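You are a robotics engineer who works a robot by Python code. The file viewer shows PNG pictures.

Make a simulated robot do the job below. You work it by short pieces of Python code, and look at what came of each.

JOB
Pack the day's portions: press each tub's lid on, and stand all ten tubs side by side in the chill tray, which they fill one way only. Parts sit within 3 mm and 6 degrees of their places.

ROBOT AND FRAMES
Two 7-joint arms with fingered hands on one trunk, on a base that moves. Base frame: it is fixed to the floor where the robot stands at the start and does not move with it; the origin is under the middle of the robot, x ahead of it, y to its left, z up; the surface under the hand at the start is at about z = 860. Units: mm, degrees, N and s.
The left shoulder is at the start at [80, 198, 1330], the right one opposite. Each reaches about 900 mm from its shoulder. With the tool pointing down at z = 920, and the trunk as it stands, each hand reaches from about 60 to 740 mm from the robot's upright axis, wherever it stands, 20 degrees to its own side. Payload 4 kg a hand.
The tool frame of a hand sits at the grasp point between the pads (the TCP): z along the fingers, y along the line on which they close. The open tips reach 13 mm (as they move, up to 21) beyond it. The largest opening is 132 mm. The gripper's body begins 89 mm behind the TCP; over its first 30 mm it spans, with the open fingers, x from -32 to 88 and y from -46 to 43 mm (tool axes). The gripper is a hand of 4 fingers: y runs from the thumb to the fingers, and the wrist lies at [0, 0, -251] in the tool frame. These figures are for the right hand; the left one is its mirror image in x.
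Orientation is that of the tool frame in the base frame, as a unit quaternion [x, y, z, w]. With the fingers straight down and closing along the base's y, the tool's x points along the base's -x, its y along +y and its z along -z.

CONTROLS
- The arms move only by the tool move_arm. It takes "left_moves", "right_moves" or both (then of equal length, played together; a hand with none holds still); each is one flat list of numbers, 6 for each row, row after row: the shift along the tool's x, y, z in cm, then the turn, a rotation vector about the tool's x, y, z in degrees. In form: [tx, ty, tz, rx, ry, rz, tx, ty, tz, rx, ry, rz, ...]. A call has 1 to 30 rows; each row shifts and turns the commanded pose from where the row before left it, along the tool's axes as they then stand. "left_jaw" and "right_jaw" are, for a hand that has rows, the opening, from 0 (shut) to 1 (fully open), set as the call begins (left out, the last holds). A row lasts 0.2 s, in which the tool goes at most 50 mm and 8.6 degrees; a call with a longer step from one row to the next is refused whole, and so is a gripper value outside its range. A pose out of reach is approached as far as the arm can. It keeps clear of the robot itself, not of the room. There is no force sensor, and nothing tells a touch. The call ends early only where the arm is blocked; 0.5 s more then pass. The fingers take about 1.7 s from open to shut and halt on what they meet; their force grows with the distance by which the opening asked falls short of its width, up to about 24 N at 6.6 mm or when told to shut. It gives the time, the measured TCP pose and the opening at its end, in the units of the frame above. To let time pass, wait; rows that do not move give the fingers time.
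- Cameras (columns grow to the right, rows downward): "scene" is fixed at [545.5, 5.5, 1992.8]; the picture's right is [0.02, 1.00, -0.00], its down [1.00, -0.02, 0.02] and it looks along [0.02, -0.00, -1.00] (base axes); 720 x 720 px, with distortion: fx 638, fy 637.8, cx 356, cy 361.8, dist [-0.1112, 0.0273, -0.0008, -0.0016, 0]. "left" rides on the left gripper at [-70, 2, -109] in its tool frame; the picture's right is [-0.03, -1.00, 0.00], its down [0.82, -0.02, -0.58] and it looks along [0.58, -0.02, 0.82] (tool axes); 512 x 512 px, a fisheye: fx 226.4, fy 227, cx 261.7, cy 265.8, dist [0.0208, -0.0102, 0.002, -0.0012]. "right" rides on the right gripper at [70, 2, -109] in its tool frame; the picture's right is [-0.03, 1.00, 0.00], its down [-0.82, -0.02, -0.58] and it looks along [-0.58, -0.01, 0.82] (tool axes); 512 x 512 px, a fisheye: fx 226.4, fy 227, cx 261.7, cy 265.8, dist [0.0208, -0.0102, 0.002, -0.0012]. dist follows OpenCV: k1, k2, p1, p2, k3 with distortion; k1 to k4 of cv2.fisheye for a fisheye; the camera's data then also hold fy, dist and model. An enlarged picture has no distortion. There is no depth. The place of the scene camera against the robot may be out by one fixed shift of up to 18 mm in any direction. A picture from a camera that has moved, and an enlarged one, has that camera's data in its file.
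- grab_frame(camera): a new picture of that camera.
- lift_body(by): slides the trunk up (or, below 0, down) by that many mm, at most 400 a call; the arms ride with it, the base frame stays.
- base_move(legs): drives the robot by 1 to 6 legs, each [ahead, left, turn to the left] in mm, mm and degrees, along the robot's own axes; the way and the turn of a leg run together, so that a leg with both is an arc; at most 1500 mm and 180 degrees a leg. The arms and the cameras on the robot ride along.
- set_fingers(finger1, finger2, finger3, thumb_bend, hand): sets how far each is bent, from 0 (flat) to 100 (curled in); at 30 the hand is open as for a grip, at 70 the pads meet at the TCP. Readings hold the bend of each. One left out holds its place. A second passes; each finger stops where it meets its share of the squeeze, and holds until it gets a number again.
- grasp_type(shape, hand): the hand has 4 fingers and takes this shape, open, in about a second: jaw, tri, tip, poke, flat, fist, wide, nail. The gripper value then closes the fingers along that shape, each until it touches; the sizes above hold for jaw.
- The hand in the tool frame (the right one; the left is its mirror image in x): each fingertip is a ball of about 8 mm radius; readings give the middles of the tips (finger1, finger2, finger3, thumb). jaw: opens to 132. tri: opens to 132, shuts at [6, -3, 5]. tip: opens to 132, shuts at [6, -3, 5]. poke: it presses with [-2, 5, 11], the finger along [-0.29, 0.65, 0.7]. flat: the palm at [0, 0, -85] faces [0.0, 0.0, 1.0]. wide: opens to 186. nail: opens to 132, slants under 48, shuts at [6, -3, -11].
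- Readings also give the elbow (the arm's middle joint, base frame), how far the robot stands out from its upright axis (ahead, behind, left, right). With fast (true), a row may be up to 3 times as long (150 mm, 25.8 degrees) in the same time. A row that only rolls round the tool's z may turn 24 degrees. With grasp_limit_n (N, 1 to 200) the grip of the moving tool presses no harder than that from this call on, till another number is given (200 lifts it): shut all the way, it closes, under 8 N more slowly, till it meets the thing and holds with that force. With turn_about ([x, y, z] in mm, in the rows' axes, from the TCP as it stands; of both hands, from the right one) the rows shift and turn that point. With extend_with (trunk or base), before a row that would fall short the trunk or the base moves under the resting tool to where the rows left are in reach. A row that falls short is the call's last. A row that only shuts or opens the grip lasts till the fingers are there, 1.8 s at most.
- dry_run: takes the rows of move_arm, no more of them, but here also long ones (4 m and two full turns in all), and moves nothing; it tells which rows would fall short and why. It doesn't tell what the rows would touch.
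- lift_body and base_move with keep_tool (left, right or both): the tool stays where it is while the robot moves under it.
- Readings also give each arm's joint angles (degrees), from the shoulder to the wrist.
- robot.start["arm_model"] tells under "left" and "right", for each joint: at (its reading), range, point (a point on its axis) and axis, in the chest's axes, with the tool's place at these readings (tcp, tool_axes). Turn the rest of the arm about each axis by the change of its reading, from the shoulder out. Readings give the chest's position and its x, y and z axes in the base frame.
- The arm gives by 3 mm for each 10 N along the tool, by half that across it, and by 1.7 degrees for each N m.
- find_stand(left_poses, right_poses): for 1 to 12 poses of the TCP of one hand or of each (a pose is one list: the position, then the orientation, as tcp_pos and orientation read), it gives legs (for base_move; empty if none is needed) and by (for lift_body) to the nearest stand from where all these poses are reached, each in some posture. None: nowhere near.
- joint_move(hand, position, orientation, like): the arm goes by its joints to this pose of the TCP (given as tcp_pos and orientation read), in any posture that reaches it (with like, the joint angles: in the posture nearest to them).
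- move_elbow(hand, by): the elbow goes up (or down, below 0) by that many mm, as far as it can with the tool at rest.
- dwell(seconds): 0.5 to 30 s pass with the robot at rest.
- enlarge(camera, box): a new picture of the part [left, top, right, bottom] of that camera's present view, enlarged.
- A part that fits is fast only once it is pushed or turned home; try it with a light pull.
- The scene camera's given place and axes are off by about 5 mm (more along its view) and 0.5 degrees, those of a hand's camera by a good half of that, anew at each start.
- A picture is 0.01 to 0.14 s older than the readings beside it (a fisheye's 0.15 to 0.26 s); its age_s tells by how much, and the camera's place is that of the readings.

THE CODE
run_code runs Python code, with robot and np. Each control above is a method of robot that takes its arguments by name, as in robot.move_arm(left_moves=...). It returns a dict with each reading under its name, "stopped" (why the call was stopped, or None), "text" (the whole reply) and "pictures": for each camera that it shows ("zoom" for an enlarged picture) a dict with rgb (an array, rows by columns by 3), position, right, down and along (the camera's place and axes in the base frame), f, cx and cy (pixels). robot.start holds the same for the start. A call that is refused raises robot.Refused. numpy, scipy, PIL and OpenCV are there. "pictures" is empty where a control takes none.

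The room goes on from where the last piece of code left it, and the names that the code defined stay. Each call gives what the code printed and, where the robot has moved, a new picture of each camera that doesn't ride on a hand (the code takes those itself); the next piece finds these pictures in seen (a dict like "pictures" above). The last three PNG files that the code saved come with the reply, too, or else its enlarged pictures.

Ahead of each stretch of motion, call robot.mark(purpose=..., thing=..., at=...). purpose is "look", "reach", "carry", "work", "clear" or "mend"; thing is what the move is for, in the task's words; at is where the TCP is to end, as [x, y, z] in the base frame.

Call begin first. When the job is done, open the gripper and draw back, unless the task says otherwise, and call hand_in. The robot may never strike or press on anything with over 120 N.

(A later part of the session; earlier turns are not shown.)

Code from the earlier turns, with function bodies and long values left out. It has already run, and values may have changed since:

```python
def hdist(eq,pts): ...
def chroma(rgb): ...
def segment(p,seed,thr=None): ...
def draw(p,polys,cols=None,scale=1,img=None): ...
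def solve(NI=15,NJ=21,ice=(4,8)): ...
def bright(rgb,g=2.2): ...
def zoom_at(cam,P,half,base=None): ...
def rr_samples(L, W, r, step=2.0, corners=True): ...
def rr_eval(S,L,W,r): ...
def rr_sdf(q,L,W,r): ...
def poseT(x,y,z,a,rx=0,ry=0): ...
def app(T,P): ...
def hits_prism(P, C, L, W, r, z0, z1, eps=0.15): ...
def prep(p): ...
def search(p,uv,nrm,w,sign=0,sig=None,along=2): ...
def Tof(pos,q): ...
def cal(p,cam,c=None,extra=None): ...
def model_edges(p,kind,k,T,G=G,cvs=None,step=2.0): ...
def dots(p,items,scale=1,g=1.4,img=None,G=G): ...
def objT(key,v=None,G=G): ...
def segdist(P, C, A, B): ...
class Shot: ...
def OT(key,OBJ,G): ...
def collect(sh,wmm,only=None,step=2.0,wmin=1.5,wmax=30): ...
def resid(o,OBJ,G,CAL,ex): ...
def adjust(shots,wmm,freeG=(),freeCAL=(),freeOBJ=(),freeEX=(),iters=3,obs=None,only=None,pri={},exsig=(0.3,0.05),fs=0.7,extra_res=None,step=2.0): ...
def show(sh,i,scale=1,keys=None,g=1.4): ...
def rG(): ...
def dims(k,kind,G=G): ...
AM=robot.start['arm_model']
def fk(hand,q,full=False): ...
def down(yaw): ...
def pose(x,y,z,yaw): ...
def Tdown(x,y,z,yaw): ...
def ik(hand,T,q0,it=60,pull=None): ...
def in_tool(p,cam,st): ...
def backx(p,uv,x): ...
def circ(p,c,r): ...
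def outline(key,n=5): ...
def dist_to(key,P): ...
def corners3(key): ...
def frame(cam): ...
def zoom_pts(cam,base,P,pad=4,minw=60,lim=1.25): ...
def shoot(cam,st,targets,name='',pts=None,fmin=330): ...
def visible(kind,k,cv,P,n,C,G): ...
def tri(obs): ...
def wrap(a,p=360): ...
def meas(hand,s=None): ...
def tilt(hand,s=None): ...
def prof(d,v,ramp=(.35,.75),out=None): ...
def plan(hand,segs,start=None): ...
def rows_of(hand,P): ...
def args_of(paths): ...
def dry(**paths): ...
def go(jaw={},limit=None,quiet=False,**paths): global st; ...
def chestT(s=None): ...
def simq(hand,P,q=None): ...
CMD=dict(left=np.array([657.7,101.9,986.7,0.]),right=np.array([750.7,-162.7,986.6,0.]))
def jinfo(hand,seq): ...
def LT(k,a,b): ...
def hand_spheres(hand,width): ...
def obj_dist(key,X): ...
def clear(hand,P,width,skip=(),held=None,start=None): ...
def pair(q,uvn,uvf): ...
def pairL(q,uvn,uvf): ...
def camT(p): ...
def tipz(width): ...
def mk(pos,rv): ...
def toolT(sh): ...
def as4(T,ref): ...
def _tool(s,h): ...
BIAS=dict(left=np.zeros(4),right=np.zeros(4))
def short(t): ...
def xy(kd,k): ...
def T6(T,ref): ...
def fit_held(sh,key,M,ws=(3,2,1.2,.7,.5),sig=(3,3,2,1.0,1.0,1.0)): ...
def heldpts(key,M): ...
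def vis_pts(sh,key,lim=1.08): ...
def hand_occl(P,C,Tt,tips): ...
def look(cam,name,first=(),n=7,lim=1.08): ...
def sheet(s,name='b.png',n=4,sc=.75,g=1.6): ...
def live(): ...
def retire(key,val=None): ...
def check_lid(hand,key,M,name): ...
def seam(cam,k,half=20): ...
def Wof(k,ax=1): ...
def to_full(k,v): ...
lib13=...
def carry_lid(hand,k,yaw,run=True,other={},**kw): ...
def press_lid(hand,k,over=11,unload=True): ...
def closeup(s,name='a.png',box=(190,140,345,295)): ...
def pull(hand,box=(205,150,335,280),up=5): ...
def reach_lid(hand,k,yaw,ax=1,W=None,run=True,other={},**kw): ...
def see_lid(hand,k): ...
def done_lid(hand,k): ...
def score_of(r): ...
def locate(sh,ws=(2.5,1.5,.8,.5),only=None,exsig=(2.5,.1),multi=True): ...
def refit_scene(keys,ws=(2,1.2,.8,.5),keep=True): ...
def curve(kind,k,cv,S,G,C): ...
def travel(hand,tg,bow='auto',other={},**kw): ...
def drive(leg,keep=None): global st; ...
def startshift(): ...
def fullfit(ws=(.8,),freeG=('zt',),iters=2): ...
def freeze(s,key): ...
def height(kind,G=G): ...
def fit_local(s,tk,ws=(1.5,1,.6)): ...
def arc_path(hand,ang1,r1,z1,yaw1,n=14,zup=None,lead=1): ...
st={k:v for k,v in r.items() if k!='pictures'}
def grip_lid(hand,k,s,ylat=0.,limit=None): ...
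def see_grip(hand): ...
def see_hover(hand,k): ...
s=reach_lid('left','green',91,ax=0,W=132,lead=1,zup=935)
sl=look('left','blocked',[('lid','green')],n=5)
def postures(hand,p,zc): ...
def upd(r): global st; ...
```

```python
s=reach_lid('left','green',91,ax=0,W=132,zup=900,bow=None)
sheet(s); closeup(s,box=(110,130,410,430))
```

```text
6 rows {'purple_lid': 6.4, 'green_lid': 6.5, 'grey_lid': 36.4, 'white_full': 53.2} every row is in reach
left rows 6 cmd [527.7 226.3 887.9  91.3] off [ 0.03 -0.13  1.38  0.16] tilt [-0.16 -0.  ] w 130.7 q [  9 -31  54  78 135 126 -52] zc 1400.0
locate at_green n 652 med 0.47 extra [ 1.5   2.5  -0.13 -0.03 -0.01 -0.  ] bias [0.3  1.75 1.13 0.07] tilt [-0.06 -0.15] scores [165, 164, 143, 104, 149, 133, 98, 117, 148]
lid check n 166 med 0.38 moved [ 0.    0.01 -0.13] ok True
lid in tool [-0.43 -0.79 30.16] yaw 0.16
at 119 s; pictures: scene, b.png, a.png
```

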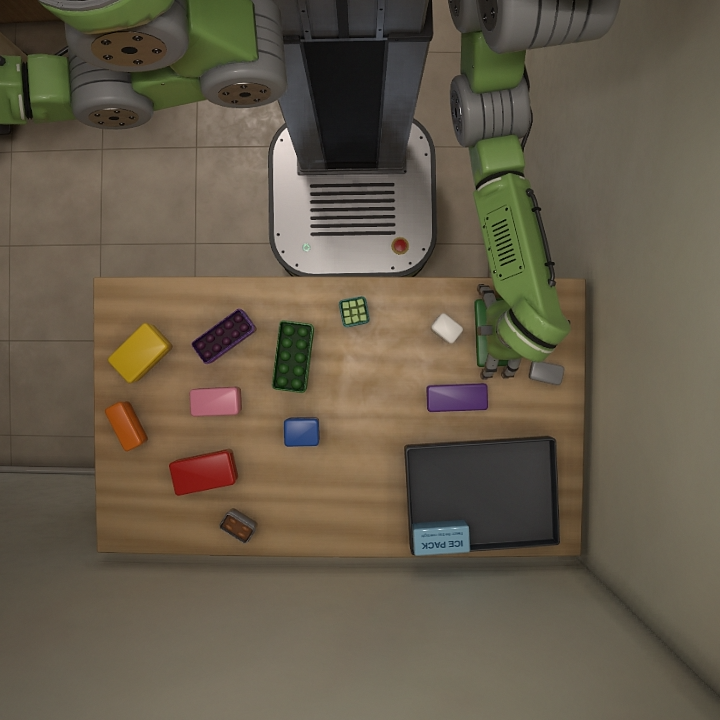

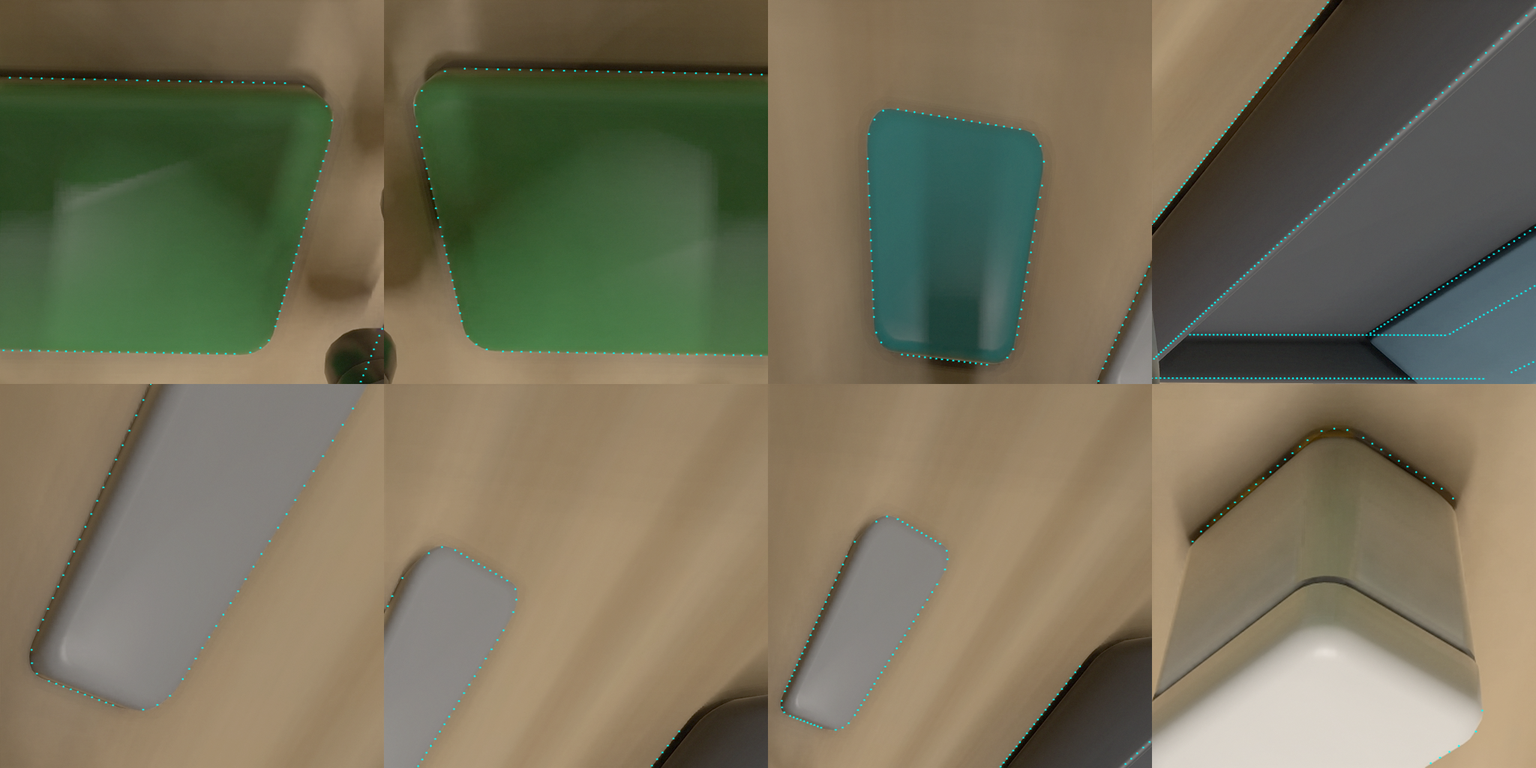

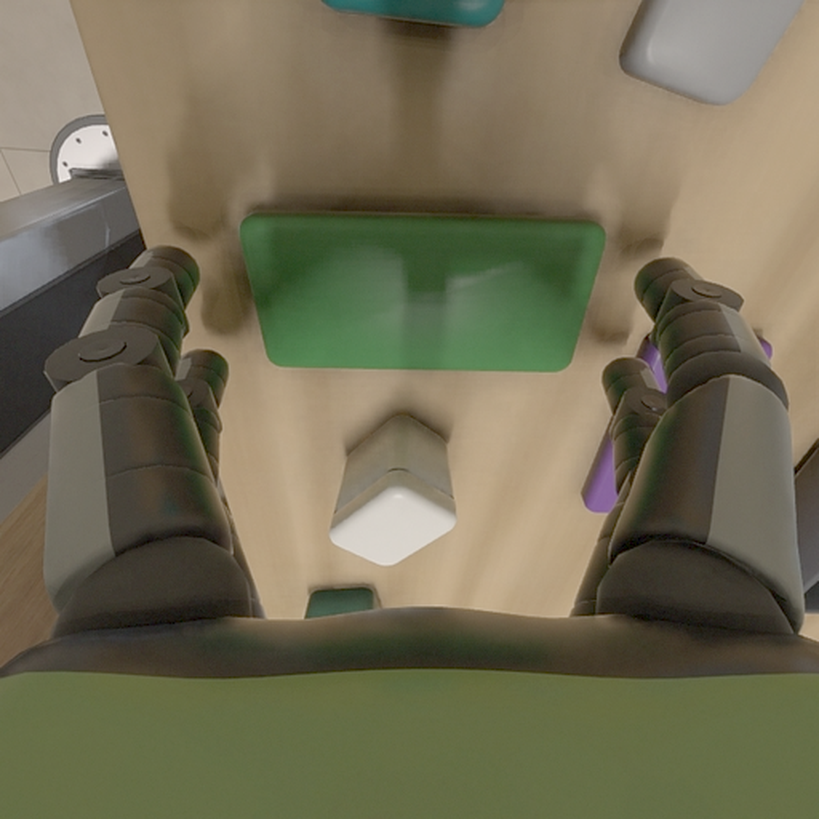

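```python
ZG=13.5; M=grip_lid('left','green',s); ZG=15.0
s=see_grip('left'); closeup(s,box=(140,150,380,390))
```

```text
left rows 2 cmd [528.4 226.7 871.3  91.5] off [ 1.88 -0.2   0.14 -0.  ] tilt [-0.08  0.08] w 114.8 q [  9 -30  51  77 138 123 -50] zc 1400.0
[[-17.3, 66.0, 3.9], [18.8, 66.3, 4.0], [17.9, -66.3, 3.6], [-18.4, -65.8, 4.0]]
locate grip n 203 med 0.21 extra [ 1.75  2.39  0.71 -0.01  0.01  0.02] bias [ 1.6   1.63  0.84 -0.04] tilt [-0.03 -0.07] scores [51, 63, 63]
held ('lid', 'green') n 137 med 0.33 in tool [-0.44  1.17 13.17] rot [ 0.04 -0.18 89.81] world [528.84 228.72   1.62 858.92   0.03  -0.11] sd [0.17 0.1  0.28 0.15 0.31 0.36]
at 121 s; pictures: scene, a.png
```

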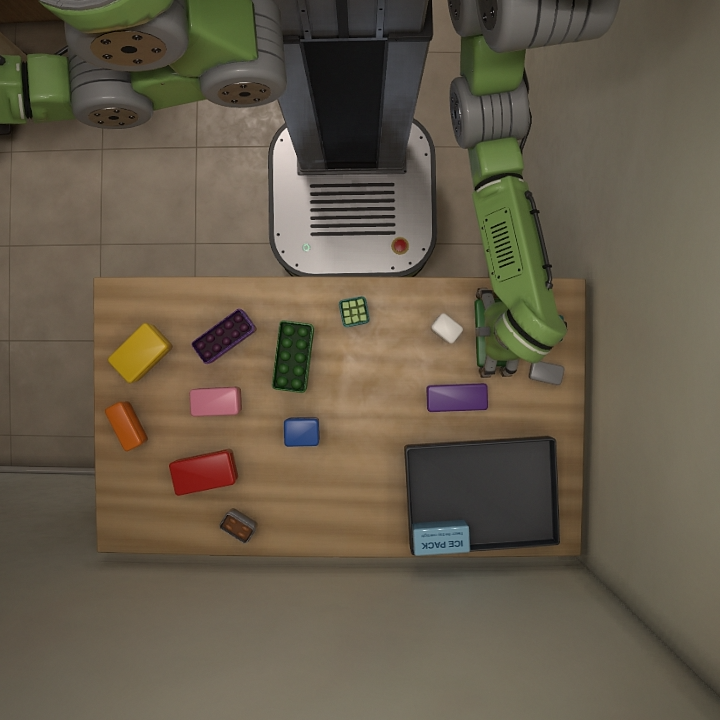

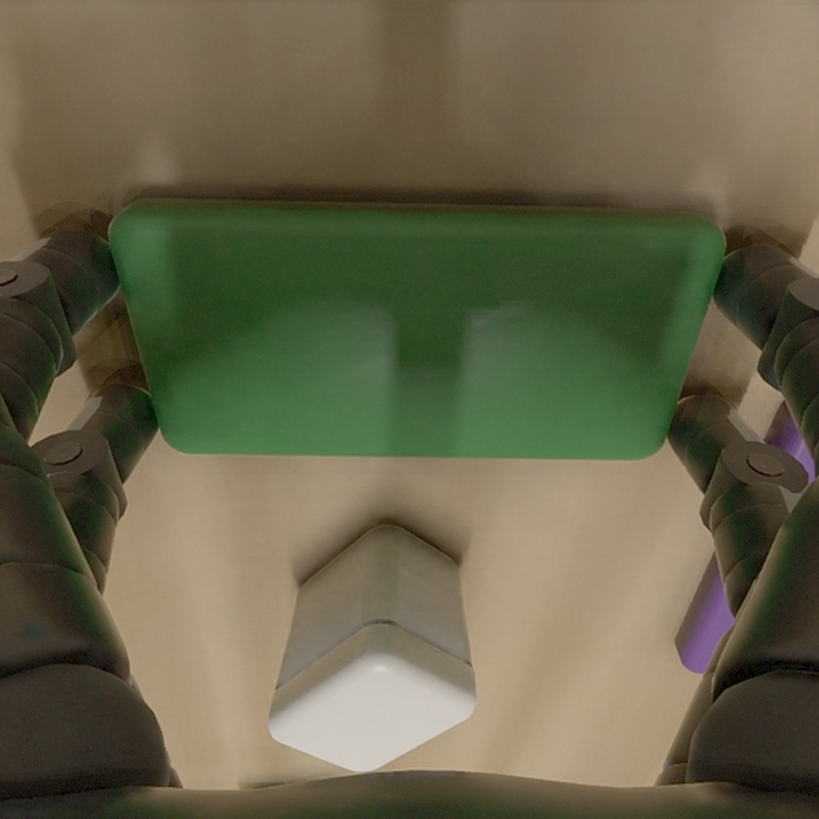

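```python
src=lib13.split('def carry_lid')[1].split('def see_hover')[0]
exec('def carry_lid'+src.replace("'every row' not in d: return None","'every row' not in d or min(cl.values())<3: return None"))
s=carry_lid('left','green',82,lead=1,zup=950)
sheet(s)
```

```text
19 rows {'green_tub': 8.7, 'purple_lid': 15.3, 'white_full': 27.9, 'blue_full': 32.6} every row is in reach
left rows 19 cmd [ 565.6 -122.1  922.4   81.6] off [ 0.99  1.52 -0.23  0.12] tilt [ 0.14 -0.34] w 111.8 q [-40   4  39  60 133 130 -15] zc 1400.2
locate over_green n 1199 med 0.38 extra [ 0.47  0.78 -1.07  0.13  0.01  0.01] bias [ 0.74  1.12 -0.39  0.22] tilt [ 0.02 -0.26] scores [328, 275, 161, 170, 192, 154, 232, 230, 151]
held ('lid', 'green') n 240 med 0.2 in tool [-0.38  0.03 13.3 ] rot [ -1.12   0.65 -89.85] world [ 566.38 -120.67   -8.32  908.74   -1.34    0.43] sd [0.16 0.14 0.2  0.23 0.34 0.26]
to go [ -1.56   0.91 -16.99   0.19]
local ('tub', 'green') [-0.03 -1.74 -0.01] n 301 med 0.39
[[-17.1, 64.0, 5.5], [17.7, 64.1, 4.6], [18.1, -63.2, 5.0], [-17.9, -63.9, 6.1]]
at 125 s; pictures: scene, a.png, b.png
```

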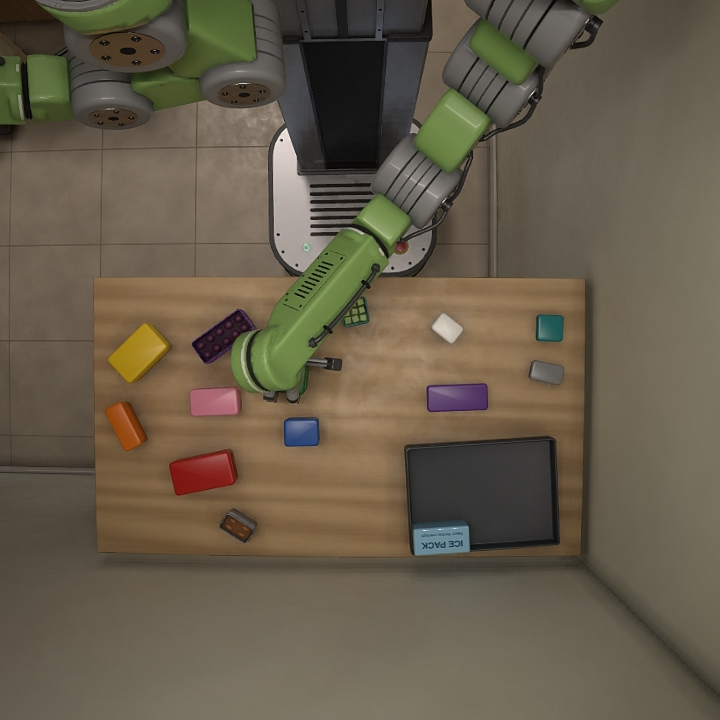

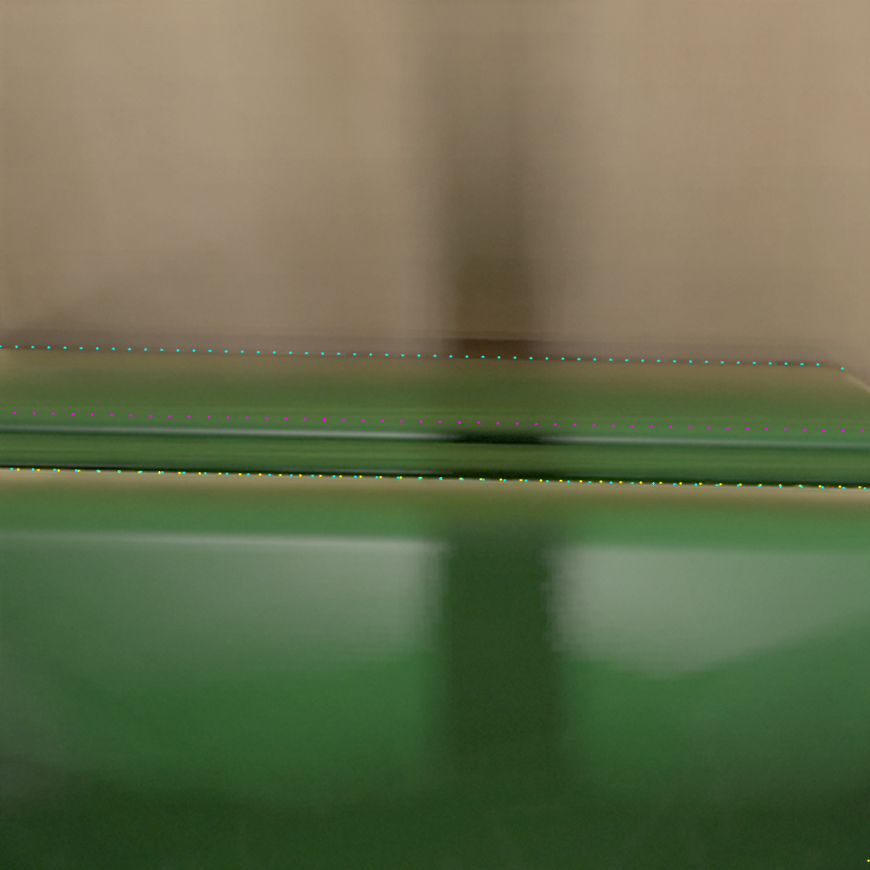

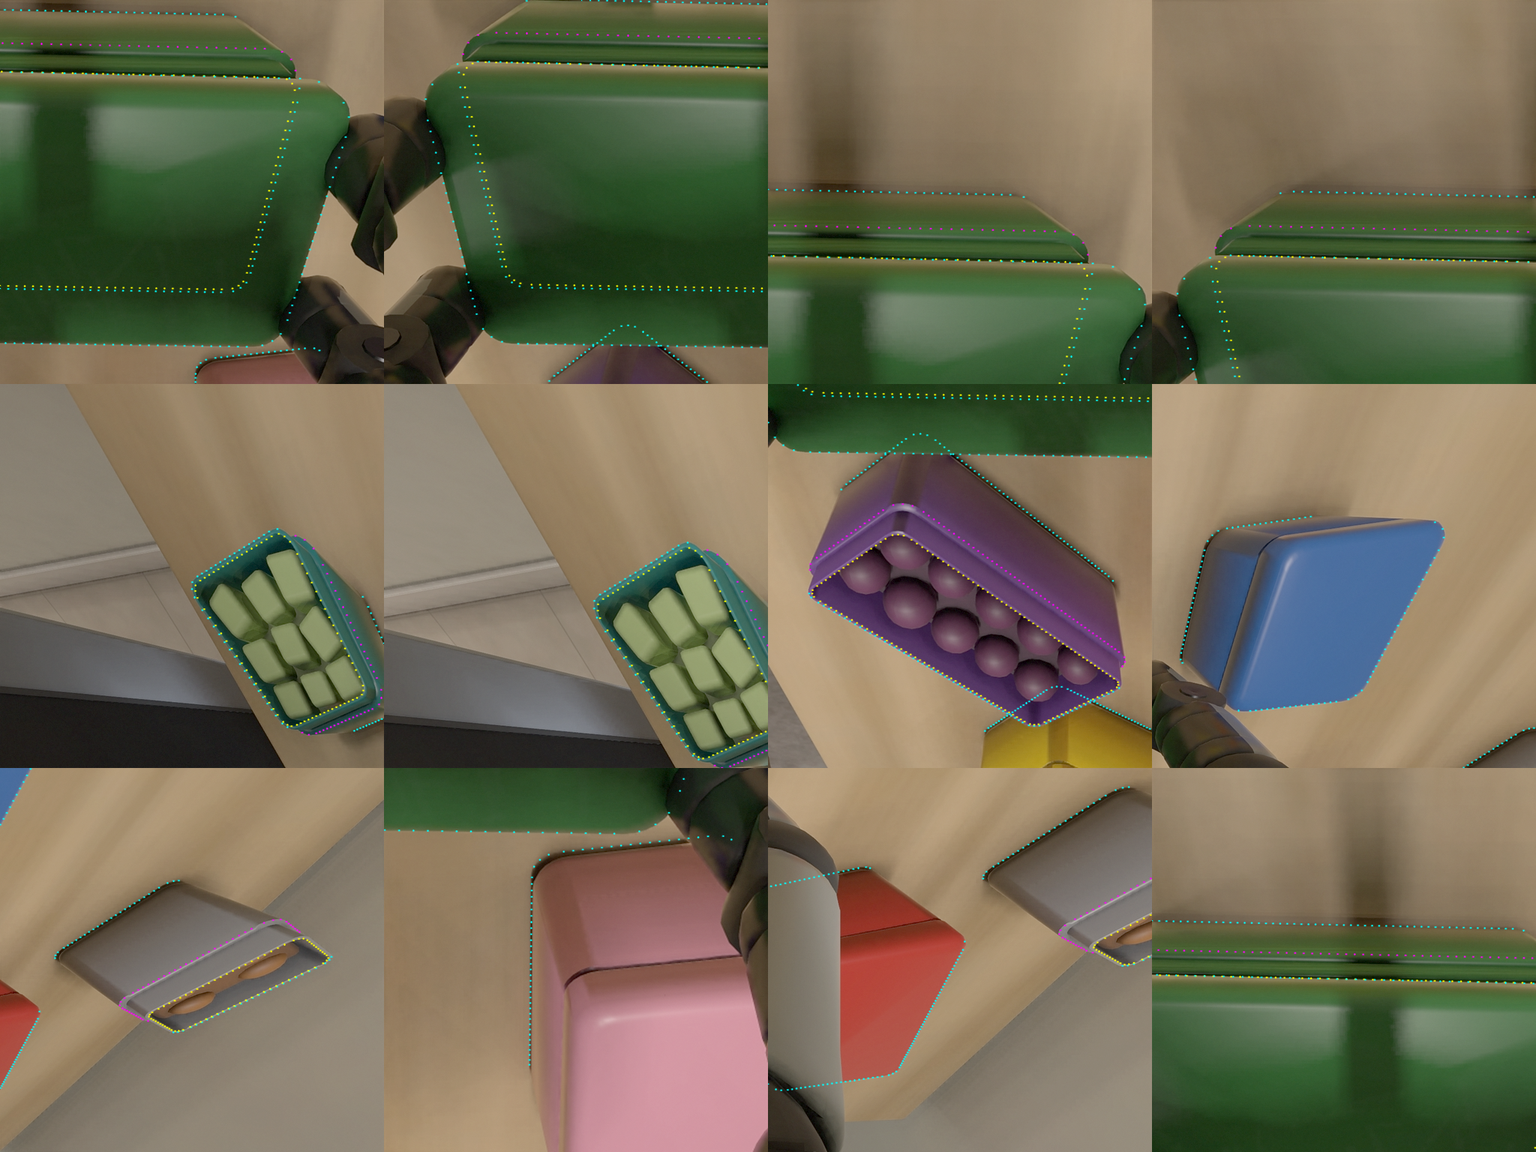

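```python
s=press_lid('left','green',over=13,adj=(0,-0.2,0)); closeup(s,box=(140,130,380,370)); print(st['left_fingertips'])
```

```text
left rows 16 cmd [ 564.  -121.4  905.7   81.8] off [1.95 0.21 0.66 0.09] tilt [ 0.15 -0.17] w 111.1 q [-40   5  36  60 135 127 -13] zc 1400.0
locate on_green n 701 med 0.39 extra [ 0.89  0.47 -0.34 -0.01 -0.02  0.07] bias [1.8  0.32 0.51 0.05] tilt [ 0.22 -0.1 ] scores [191, 190, 130, 142, 141, 105, 127, 119, 82]
held ('lid', 'green') n 239 med 0.2 in tool [-0.4   0.32 13.21] rot [ -0.56   0.04 -89.89] world [ 565.64 -120.66   -8.27  893.04   -0.42    0.16] sd [0.15 0.11 0.23 0.17 0.3  0.29]
lid - tub [ 0.82 -0.7   1.29 -0.14] hand [ 1.06 -0.81  0.9  -0.18] slip 0.09
[[-18.1, 63.3, 4.8], [17.7, 64.1, 4.6], [18.1, -63.2, 5.0], [-17.9, -63.9, 6.1]]
at 129 s; pictures: scene, a.png
```

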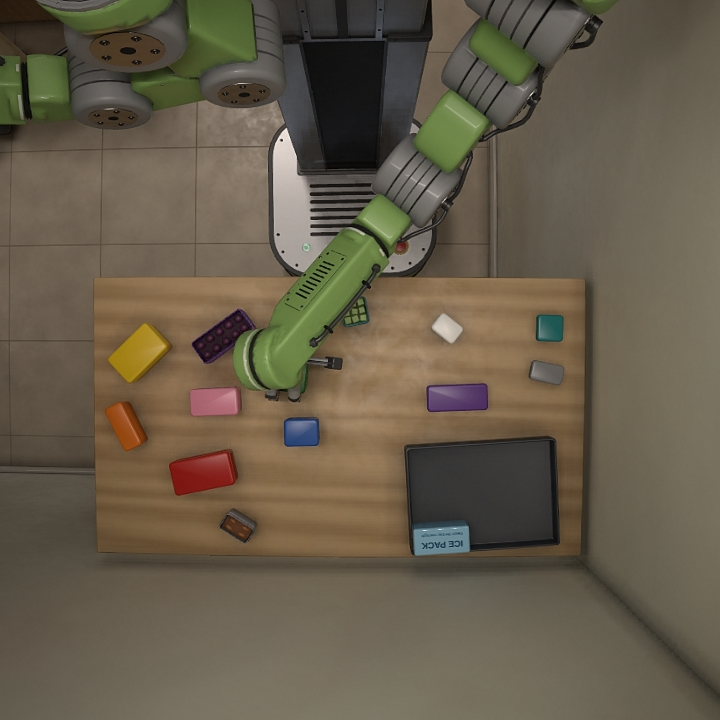

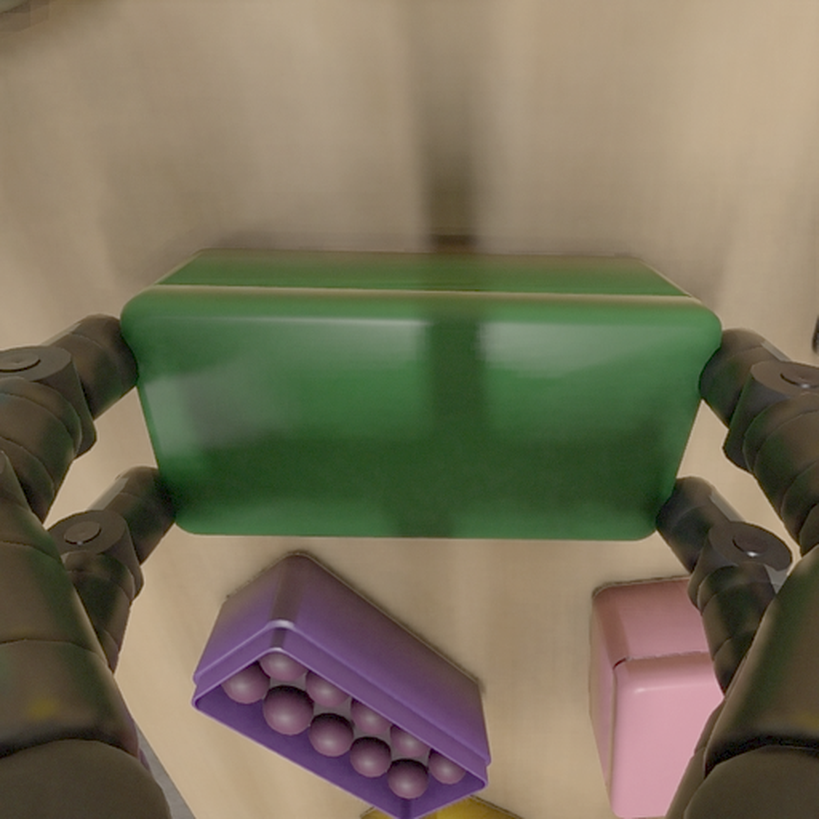

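```python
done_lid('left','green')
robot.mark(purpose='clear',thing='green tub',at=[565,-120,935])
go(left=plan('left',[1,((None,None,932,None),14,0,(.5,),(.8,))]),jaw={'left':132},quiet=True)
s=reach_lid('left','purple',91,zup=932)
sheet(s)
```

```text
12 rows {'purple_lid': 7.0, 'green_full': 15.1, 'tray_tray': 17.7, 'teal_tub': 32.5} every row is in reach
left rows 12 cmd [641.1 163.7 888.3  90.8] off [-0.22  1.04  0.03 -0.02] tilt [-0.16 -0.16] w 60.8 q [ -2  -3  41  62 136 125 -41] zc 1401.1
locate at_purple n 586 med 0.47 extra [ 0.68  1.96 -0.93 -0.13 -0.02  0.01] bias [ 0.29  0.9  -0.83  0.04] tilt [-0.12 -0.23] scores [159, 159, 118, 117, 145, 146, 143, 134, 127]
lid check n 135 med 0.76 moved [-0.13 -0.18 -0.07] ok True
lid in tool [-0.33 -0.51 28.55] yaw 0.18
at 134 s; pictures: scene, b.png
```

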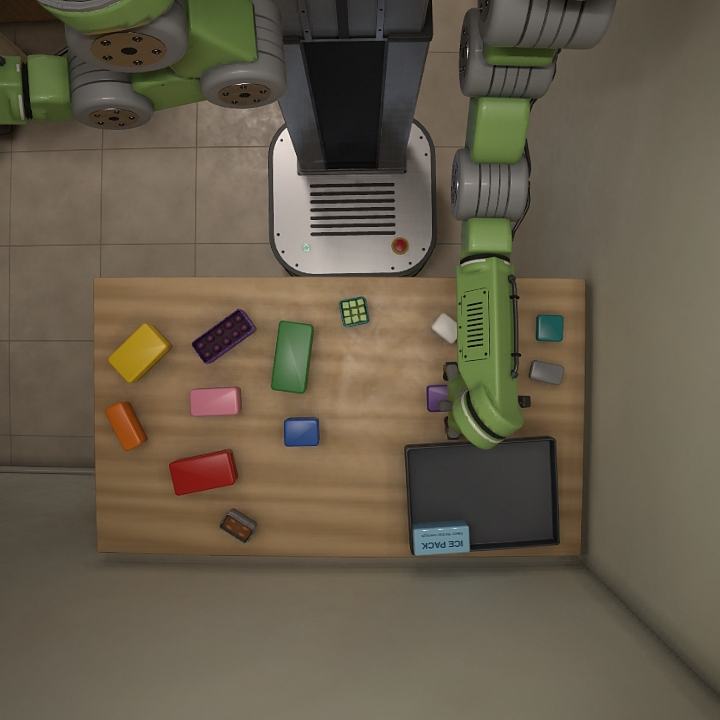

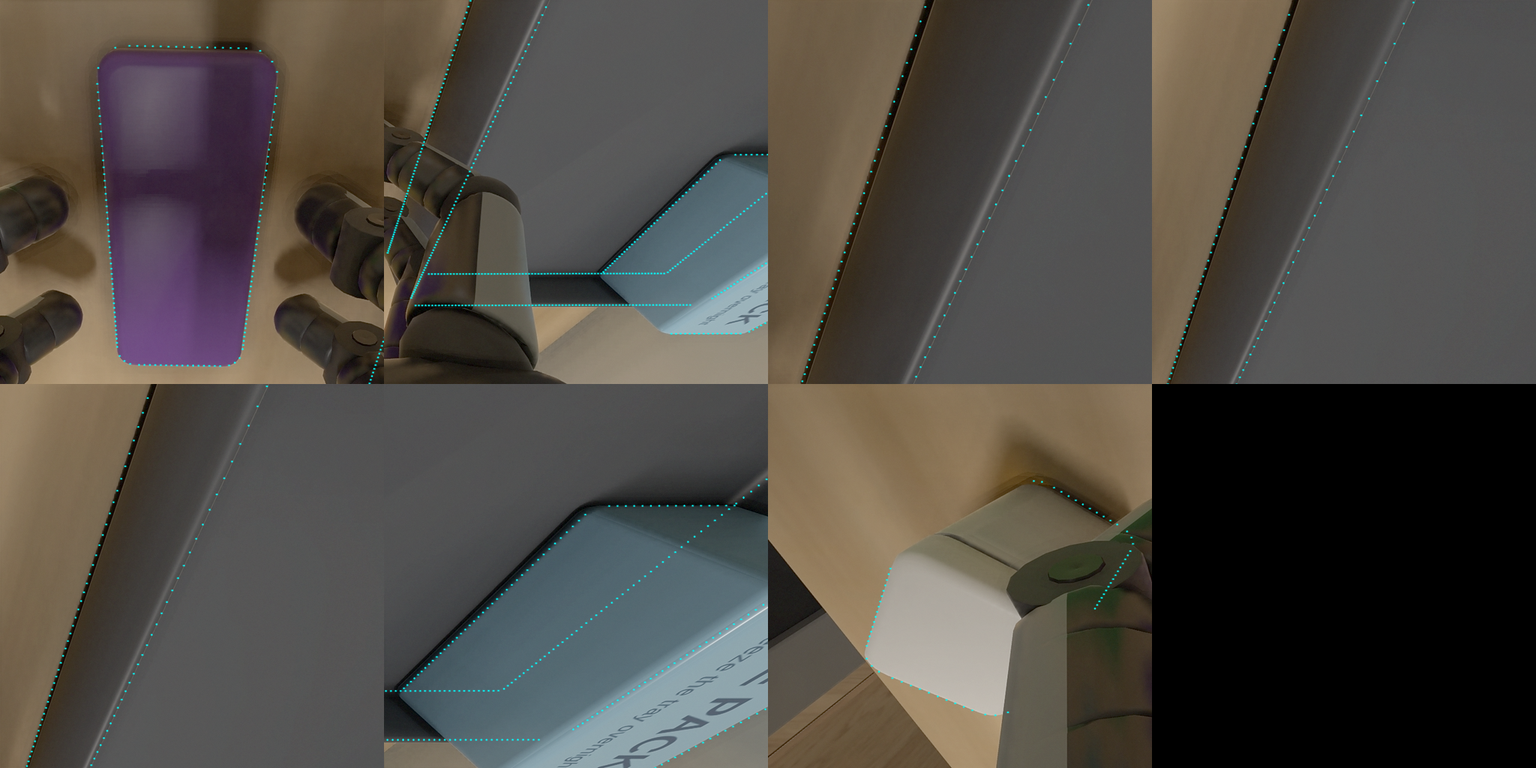

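```python
ims=refit_scene([('full','green')])
M=grip_lid('left','purple',s,ylat=1.0)
s=carry_lid('left','purple',124,lead=1,zup=945)
sheet(s)
```

```text
('full', 'green') [ 565.71 -119.93   -8.35] change [ 0.07  0.74 -0.08] n 158 med 0.3
left rows 2 cmd [641.6 163.9 874.7  91. ] off [ 0.73 -0.78 -0.22 -0.21] tilt [-0.16 -0.16] w 42.1 q [ -2  -2  39  62 138 122 -39] zc 1401.0
[[-18.6, 29.6, 5.5], [18.4, 27.8, 4.5], [18.4, -28.3, 5.1], [-18.6, -26.8, 5.4]]
19 rows {'purple_tub': 10.8, 'tray_tray': 23.2, 'green_full': 26.8, 'teal_tub': 36.3} every row is in reach
left rows 19 cmd [ 528.6 -239.4  926.2  124.5] off [ 3.18  1.88 -1.32 -0.07] tilt [-0.31 -0.1 ] w 41.6 q [-52  24  21  55 136 126  43] zc 1402.6
locate over_purple n 302 med 0.41 extra [ 1.05  0.99  0.32  0.06 -0.08  0.05] bias [ 2.78  2.1  -0.62 -0.  ] tilt [-0.2  -0.02] scores [60, 58, 19, 64, 28, 34, 53, 64, 21]
held ('lid', 'purple') n 154 med 0.39 in tool [ 0.56  0.97 15.22] rot [ 0.16  0.33 -0.29] world [ 530.86 -238.29  124.82  910.38   -0.2    -0.12] sd [0.07 0.08 0.06 0.16 0.24 0.32]
to go [ -2.77  -0.76 -18.63  -0.25]
local ('tub', 'purple') [0.43 0.22 0.04] n 116 med 0.63
[[-18.6, 29.6, 5.5], [18.4, 27.8, 4.5], [18.4, -28.3, 5.1], [-18.6, -26.8, 5.4]]
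at 141 s; pictures: scene, a.png, b.png
```

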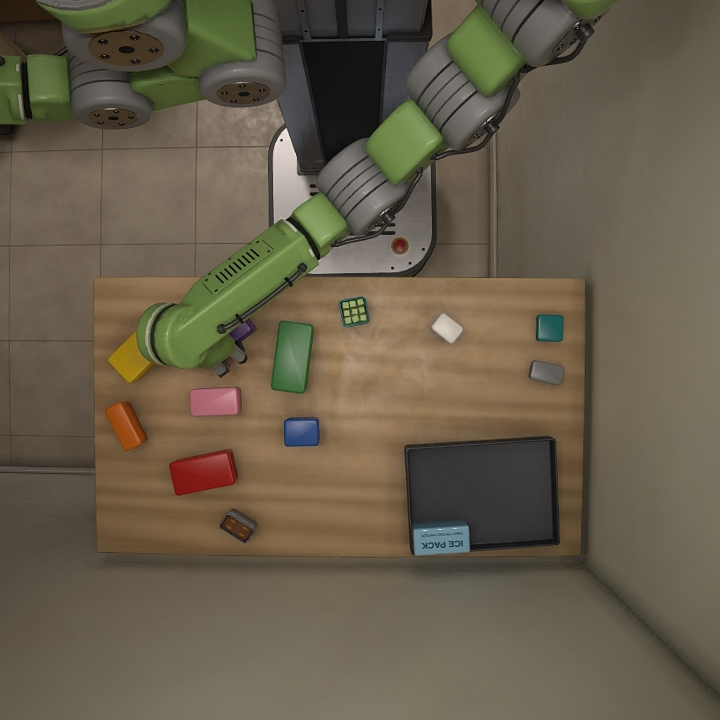

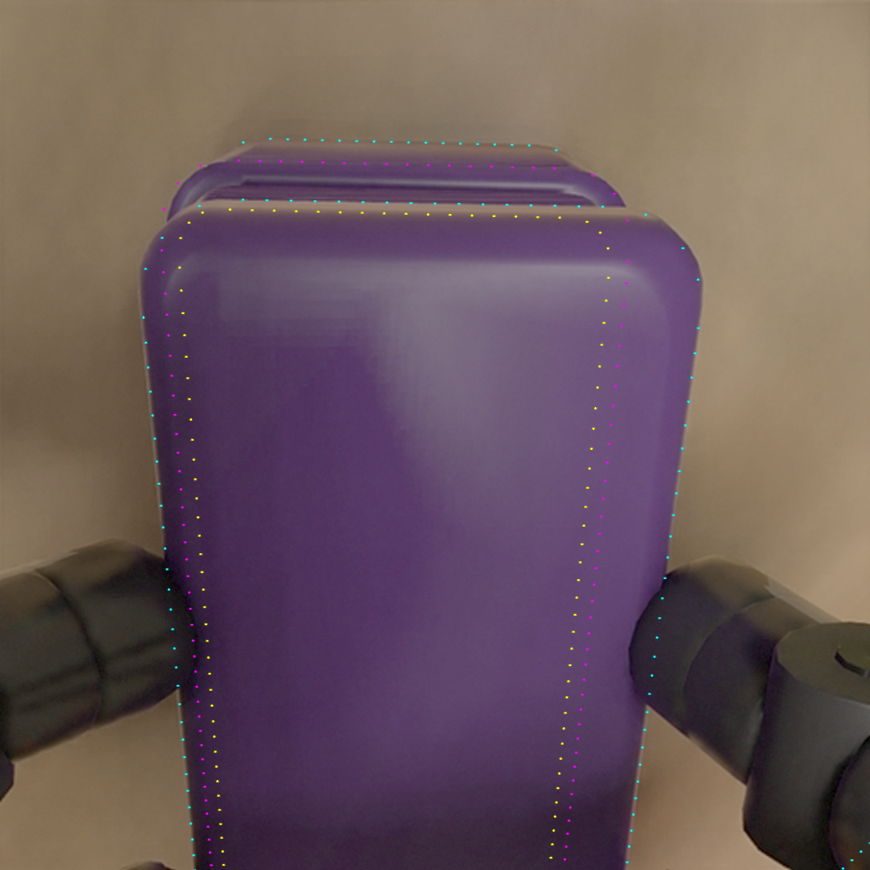

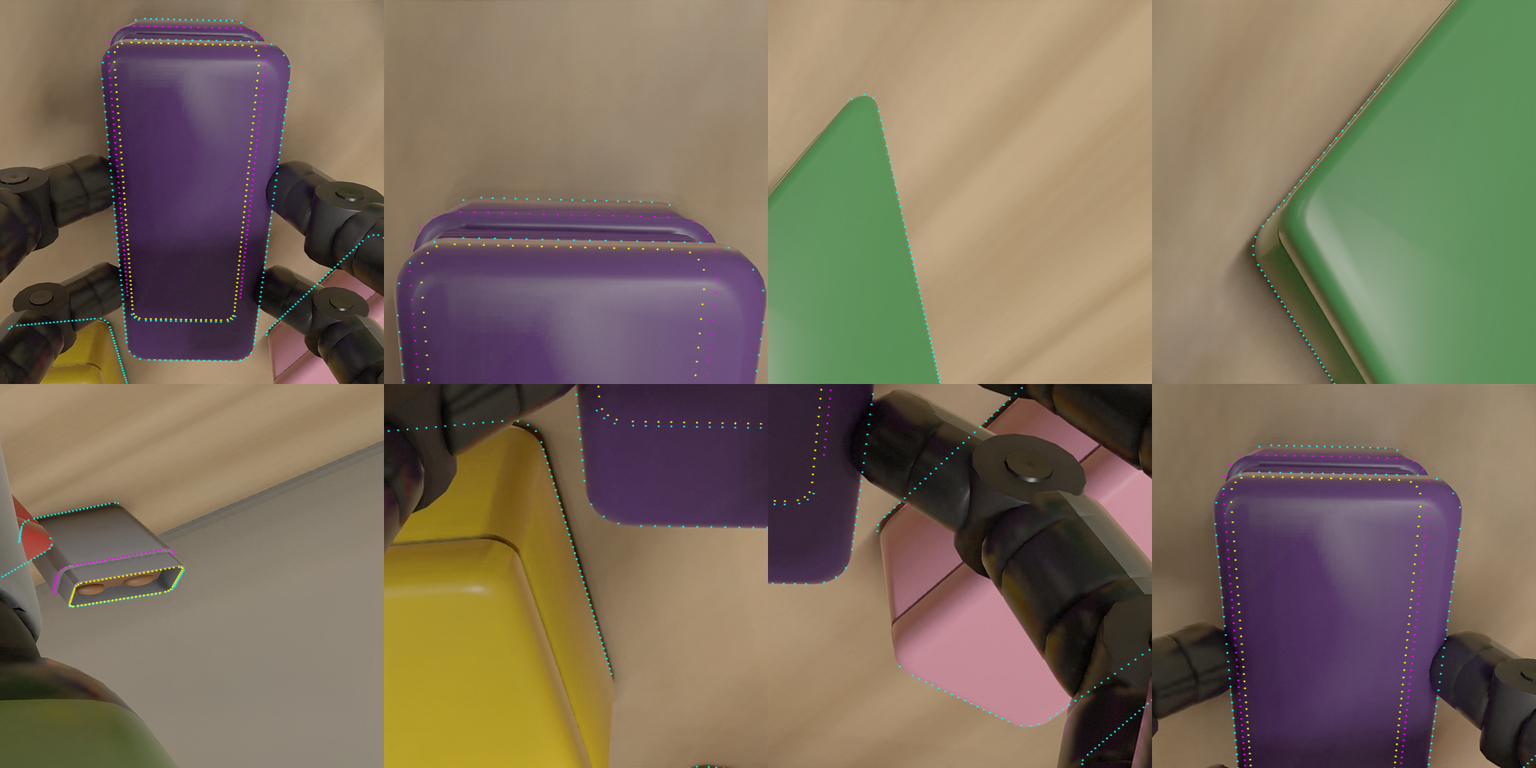

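```python
s=press_lid('left','purple',over=13,adj=s.adj*.8); closeup(s); print(st['left_fingertips'])
```

```text
left rows 16 cmd [ 526.2 -240.   907.9  124.3] off [ 2.51  1.76 -1.29  0.15] tilt [-0.31 -0.1 ] w 42.2 q [-53  25  18  54 139 121  46] zc 1402.5
locate on_purple n 294 med 0.38 extra [-1.53  0.81 -0.2   0.03 -0.05 -0.05] bias [ 1.16  1.88 -0.58  0.23] tilt [-0.18 -0.03] scores [63, 63, 64, 64, 39, 62, 68, 69, 36]
held ('lid', 'purple') n 125 med 0.3 in tool [ 0.56  0.89 14.83] rot [-0.11  0.61 -0.28] world [ 526.89 -239.06  124.81  892.48   -0.6    -0.07] sd [0.08 0.1  0.09 0.27 0.36 0.48]
lid - tub [-1.54 -0.19  0.73  0.21] hand [-1.61 -0.22  0.04  0.23] slip 0.4
[[-18.6, 29.6, 5.5], [18.4, 27.8, 4.5], [18.2, -28.0, 4.3], [-18.0, -27.1, 3.6]]
at 145 s; pictures: scene, a.png
```

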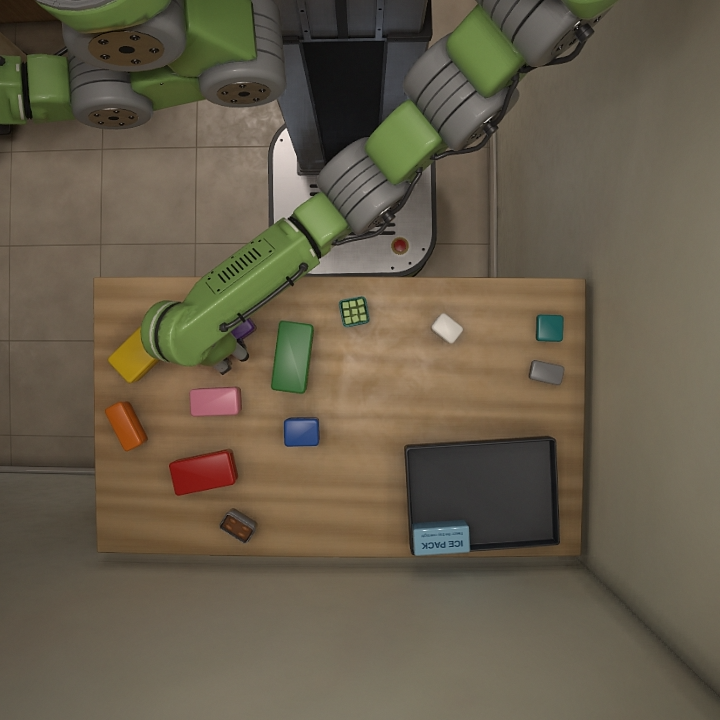

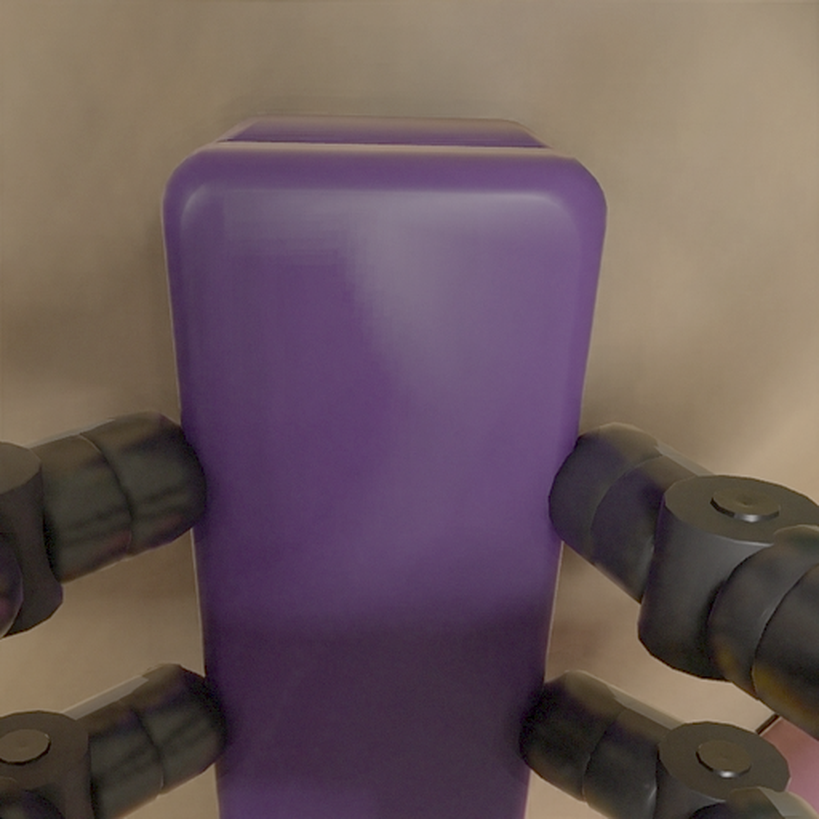

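```python
done_lid('left','purple'); BIAS['left']=np.array([0.3,1.5,0,0])
s=reach_lid('left','teal',177,W=58,lead=1,zup=938,bow=(35,0),v=40)
sheet(s); closeup(s,box=(130,150,390,410))
```

```text
23 rows {'purple_full': 5.5, 'teal_lid': 5.6, 'leftwall': 10.4, 'white_full': 21.5} every row is in reach
left rows 23 cmd [522.1 328.9 887.9 177.3] off [ 1.42  1.39 -0.79  0.14] tilt [-0.12 -0.11] w 58.1 q [ 26 -17  36  85 131 133  12] zc 1401.3
locate at_teal n 423 med 0.49 extra [-1.63  0.92  0.1   0.05 -0.04 -0.  ] bias [-0.15  2.26 -0.18  0.25] tilt [-0.24 -0.11] scores [118, 117, 118, 118, 105, 119, 120, 104, 108]
lid check n 75 med 0.71 moved [-0.04  0.04 -0.13] ok True
lid in tool [ 0.6   0.68 28.82] yaw -0.25
at 151 s; pictures: scene, b.png, a.png
```

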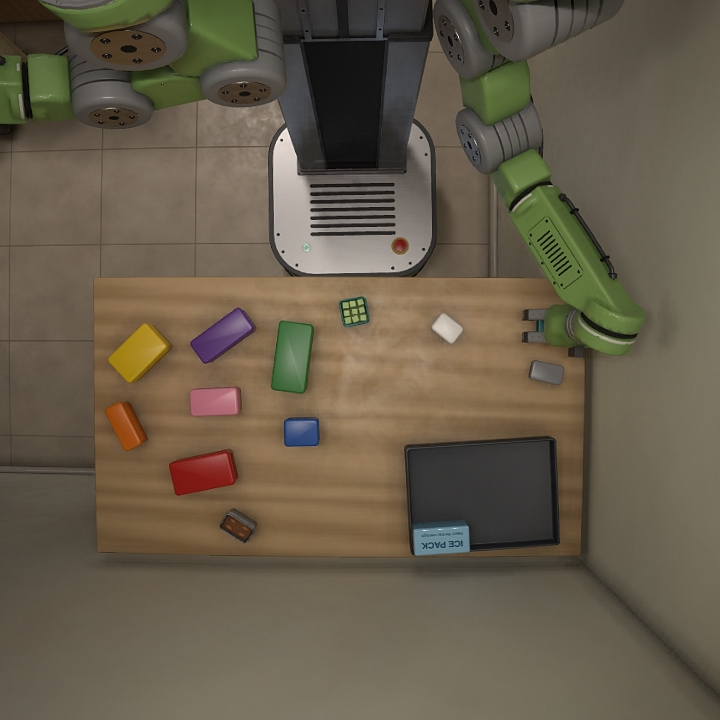

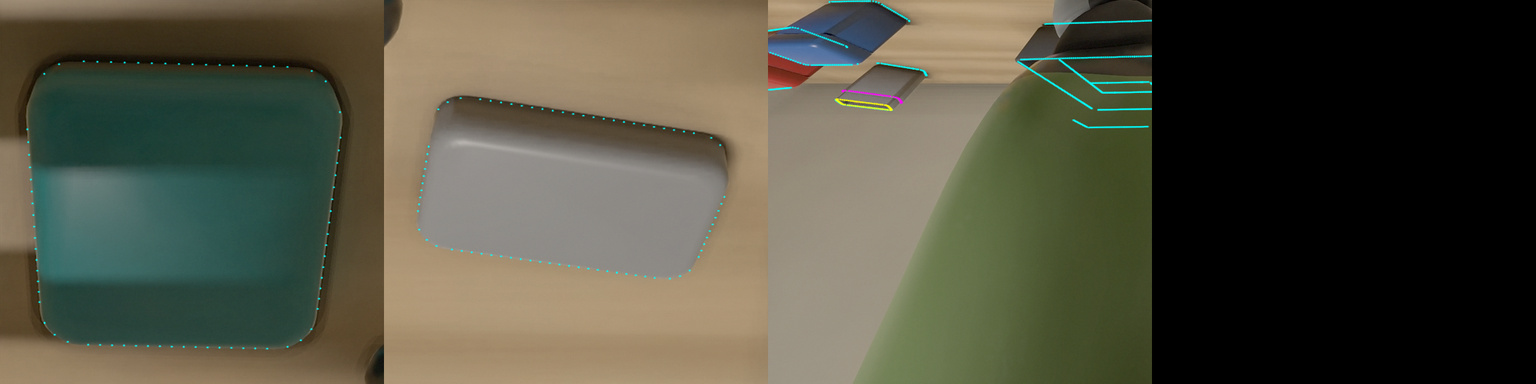

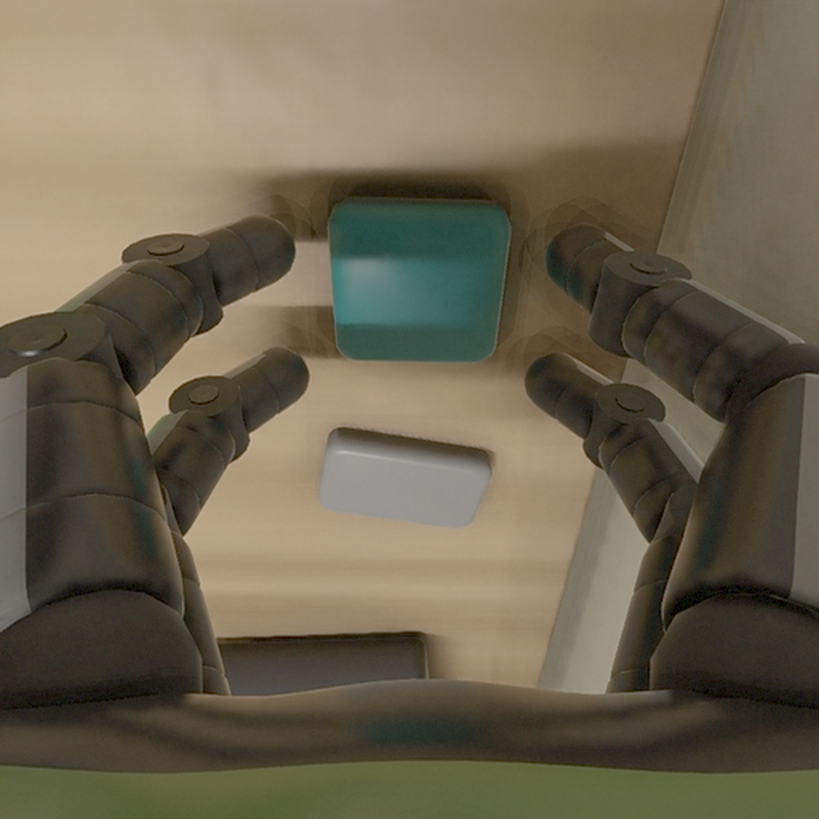

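```python
ims=refit_scene([('full','purple')])
M=grip_lid('left','teal',s,ylat=1.0)
tips=np.array(st['left_fingertips']); assert np.abs(tips[:,1]).min()>25
s=carry_lid('left','teal',190,lead=1,zup=945,bow=(25,0),v=40)
sheet(s)
```

```text
('full', 'purple') [ 526.95 -239.21  124.73] change [ 0.05 -0.15 -0.09] n 136 med 0.22
left rows 2 cmd [522.5 328.2 874.1 177.1] off [0.27 0.65 0.63 0.28] tilt [-0.   -0.11] w 42.7 q [ 26 -16  34  85 134 129  14] zc 1401.3
[[-18.2, 29.0, 4.5], [18.0, 27.6, 4.7], [17.5, -27.4, 3.5], [-17.9, -27.8, 4.1]]
18 rows {'teal_tub': 10.2, 'leftwall': 15.2, 'white_full': 26.8, 'grey_lid': 32.0} every row is in reach
left rows 18 cmd [489.9 -14.6 925.6 189.6] off [ 2.63  0.98 -0.07  0.25] tilt [-0.23 -0.02] w 42.7 q [-34 -13  29  97 119 149  73] zc 1406.4
locate over_teal n 389 med 0.57 extra [-1.32  0.54 -0.26  0.11  0.04 -0.02] bias [0.94 1.56 0.05 0.17] tilt [-0.21  0.15] scores [96, 65, 78, 86, 95, 93, 75, 96, 69]
held ('lid', 'teal') n 66 med 0.29 in tool [ 1.29  1.07 14.89] rot [ 0.97  1.01 89.79] world [492.21 -13.81  99.98 910.72   0.34  -1.03] sd [0.18 0.08 0.51 0.29 0.74 0.52]
to go [ -2.32   0.51 -18.98  -0.11]
local ('tub', 'teal') [ 0.01  0.01 -0.18] n 177 med 1.08
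[[-18.2, 29.0, 4.5], [18.0, 27.6, 4.7], [17.5, -27.4, 3.5], [-19.0, -26.7, 4.2]]
at 158 s; pictures: scene, a.png, b.png
```

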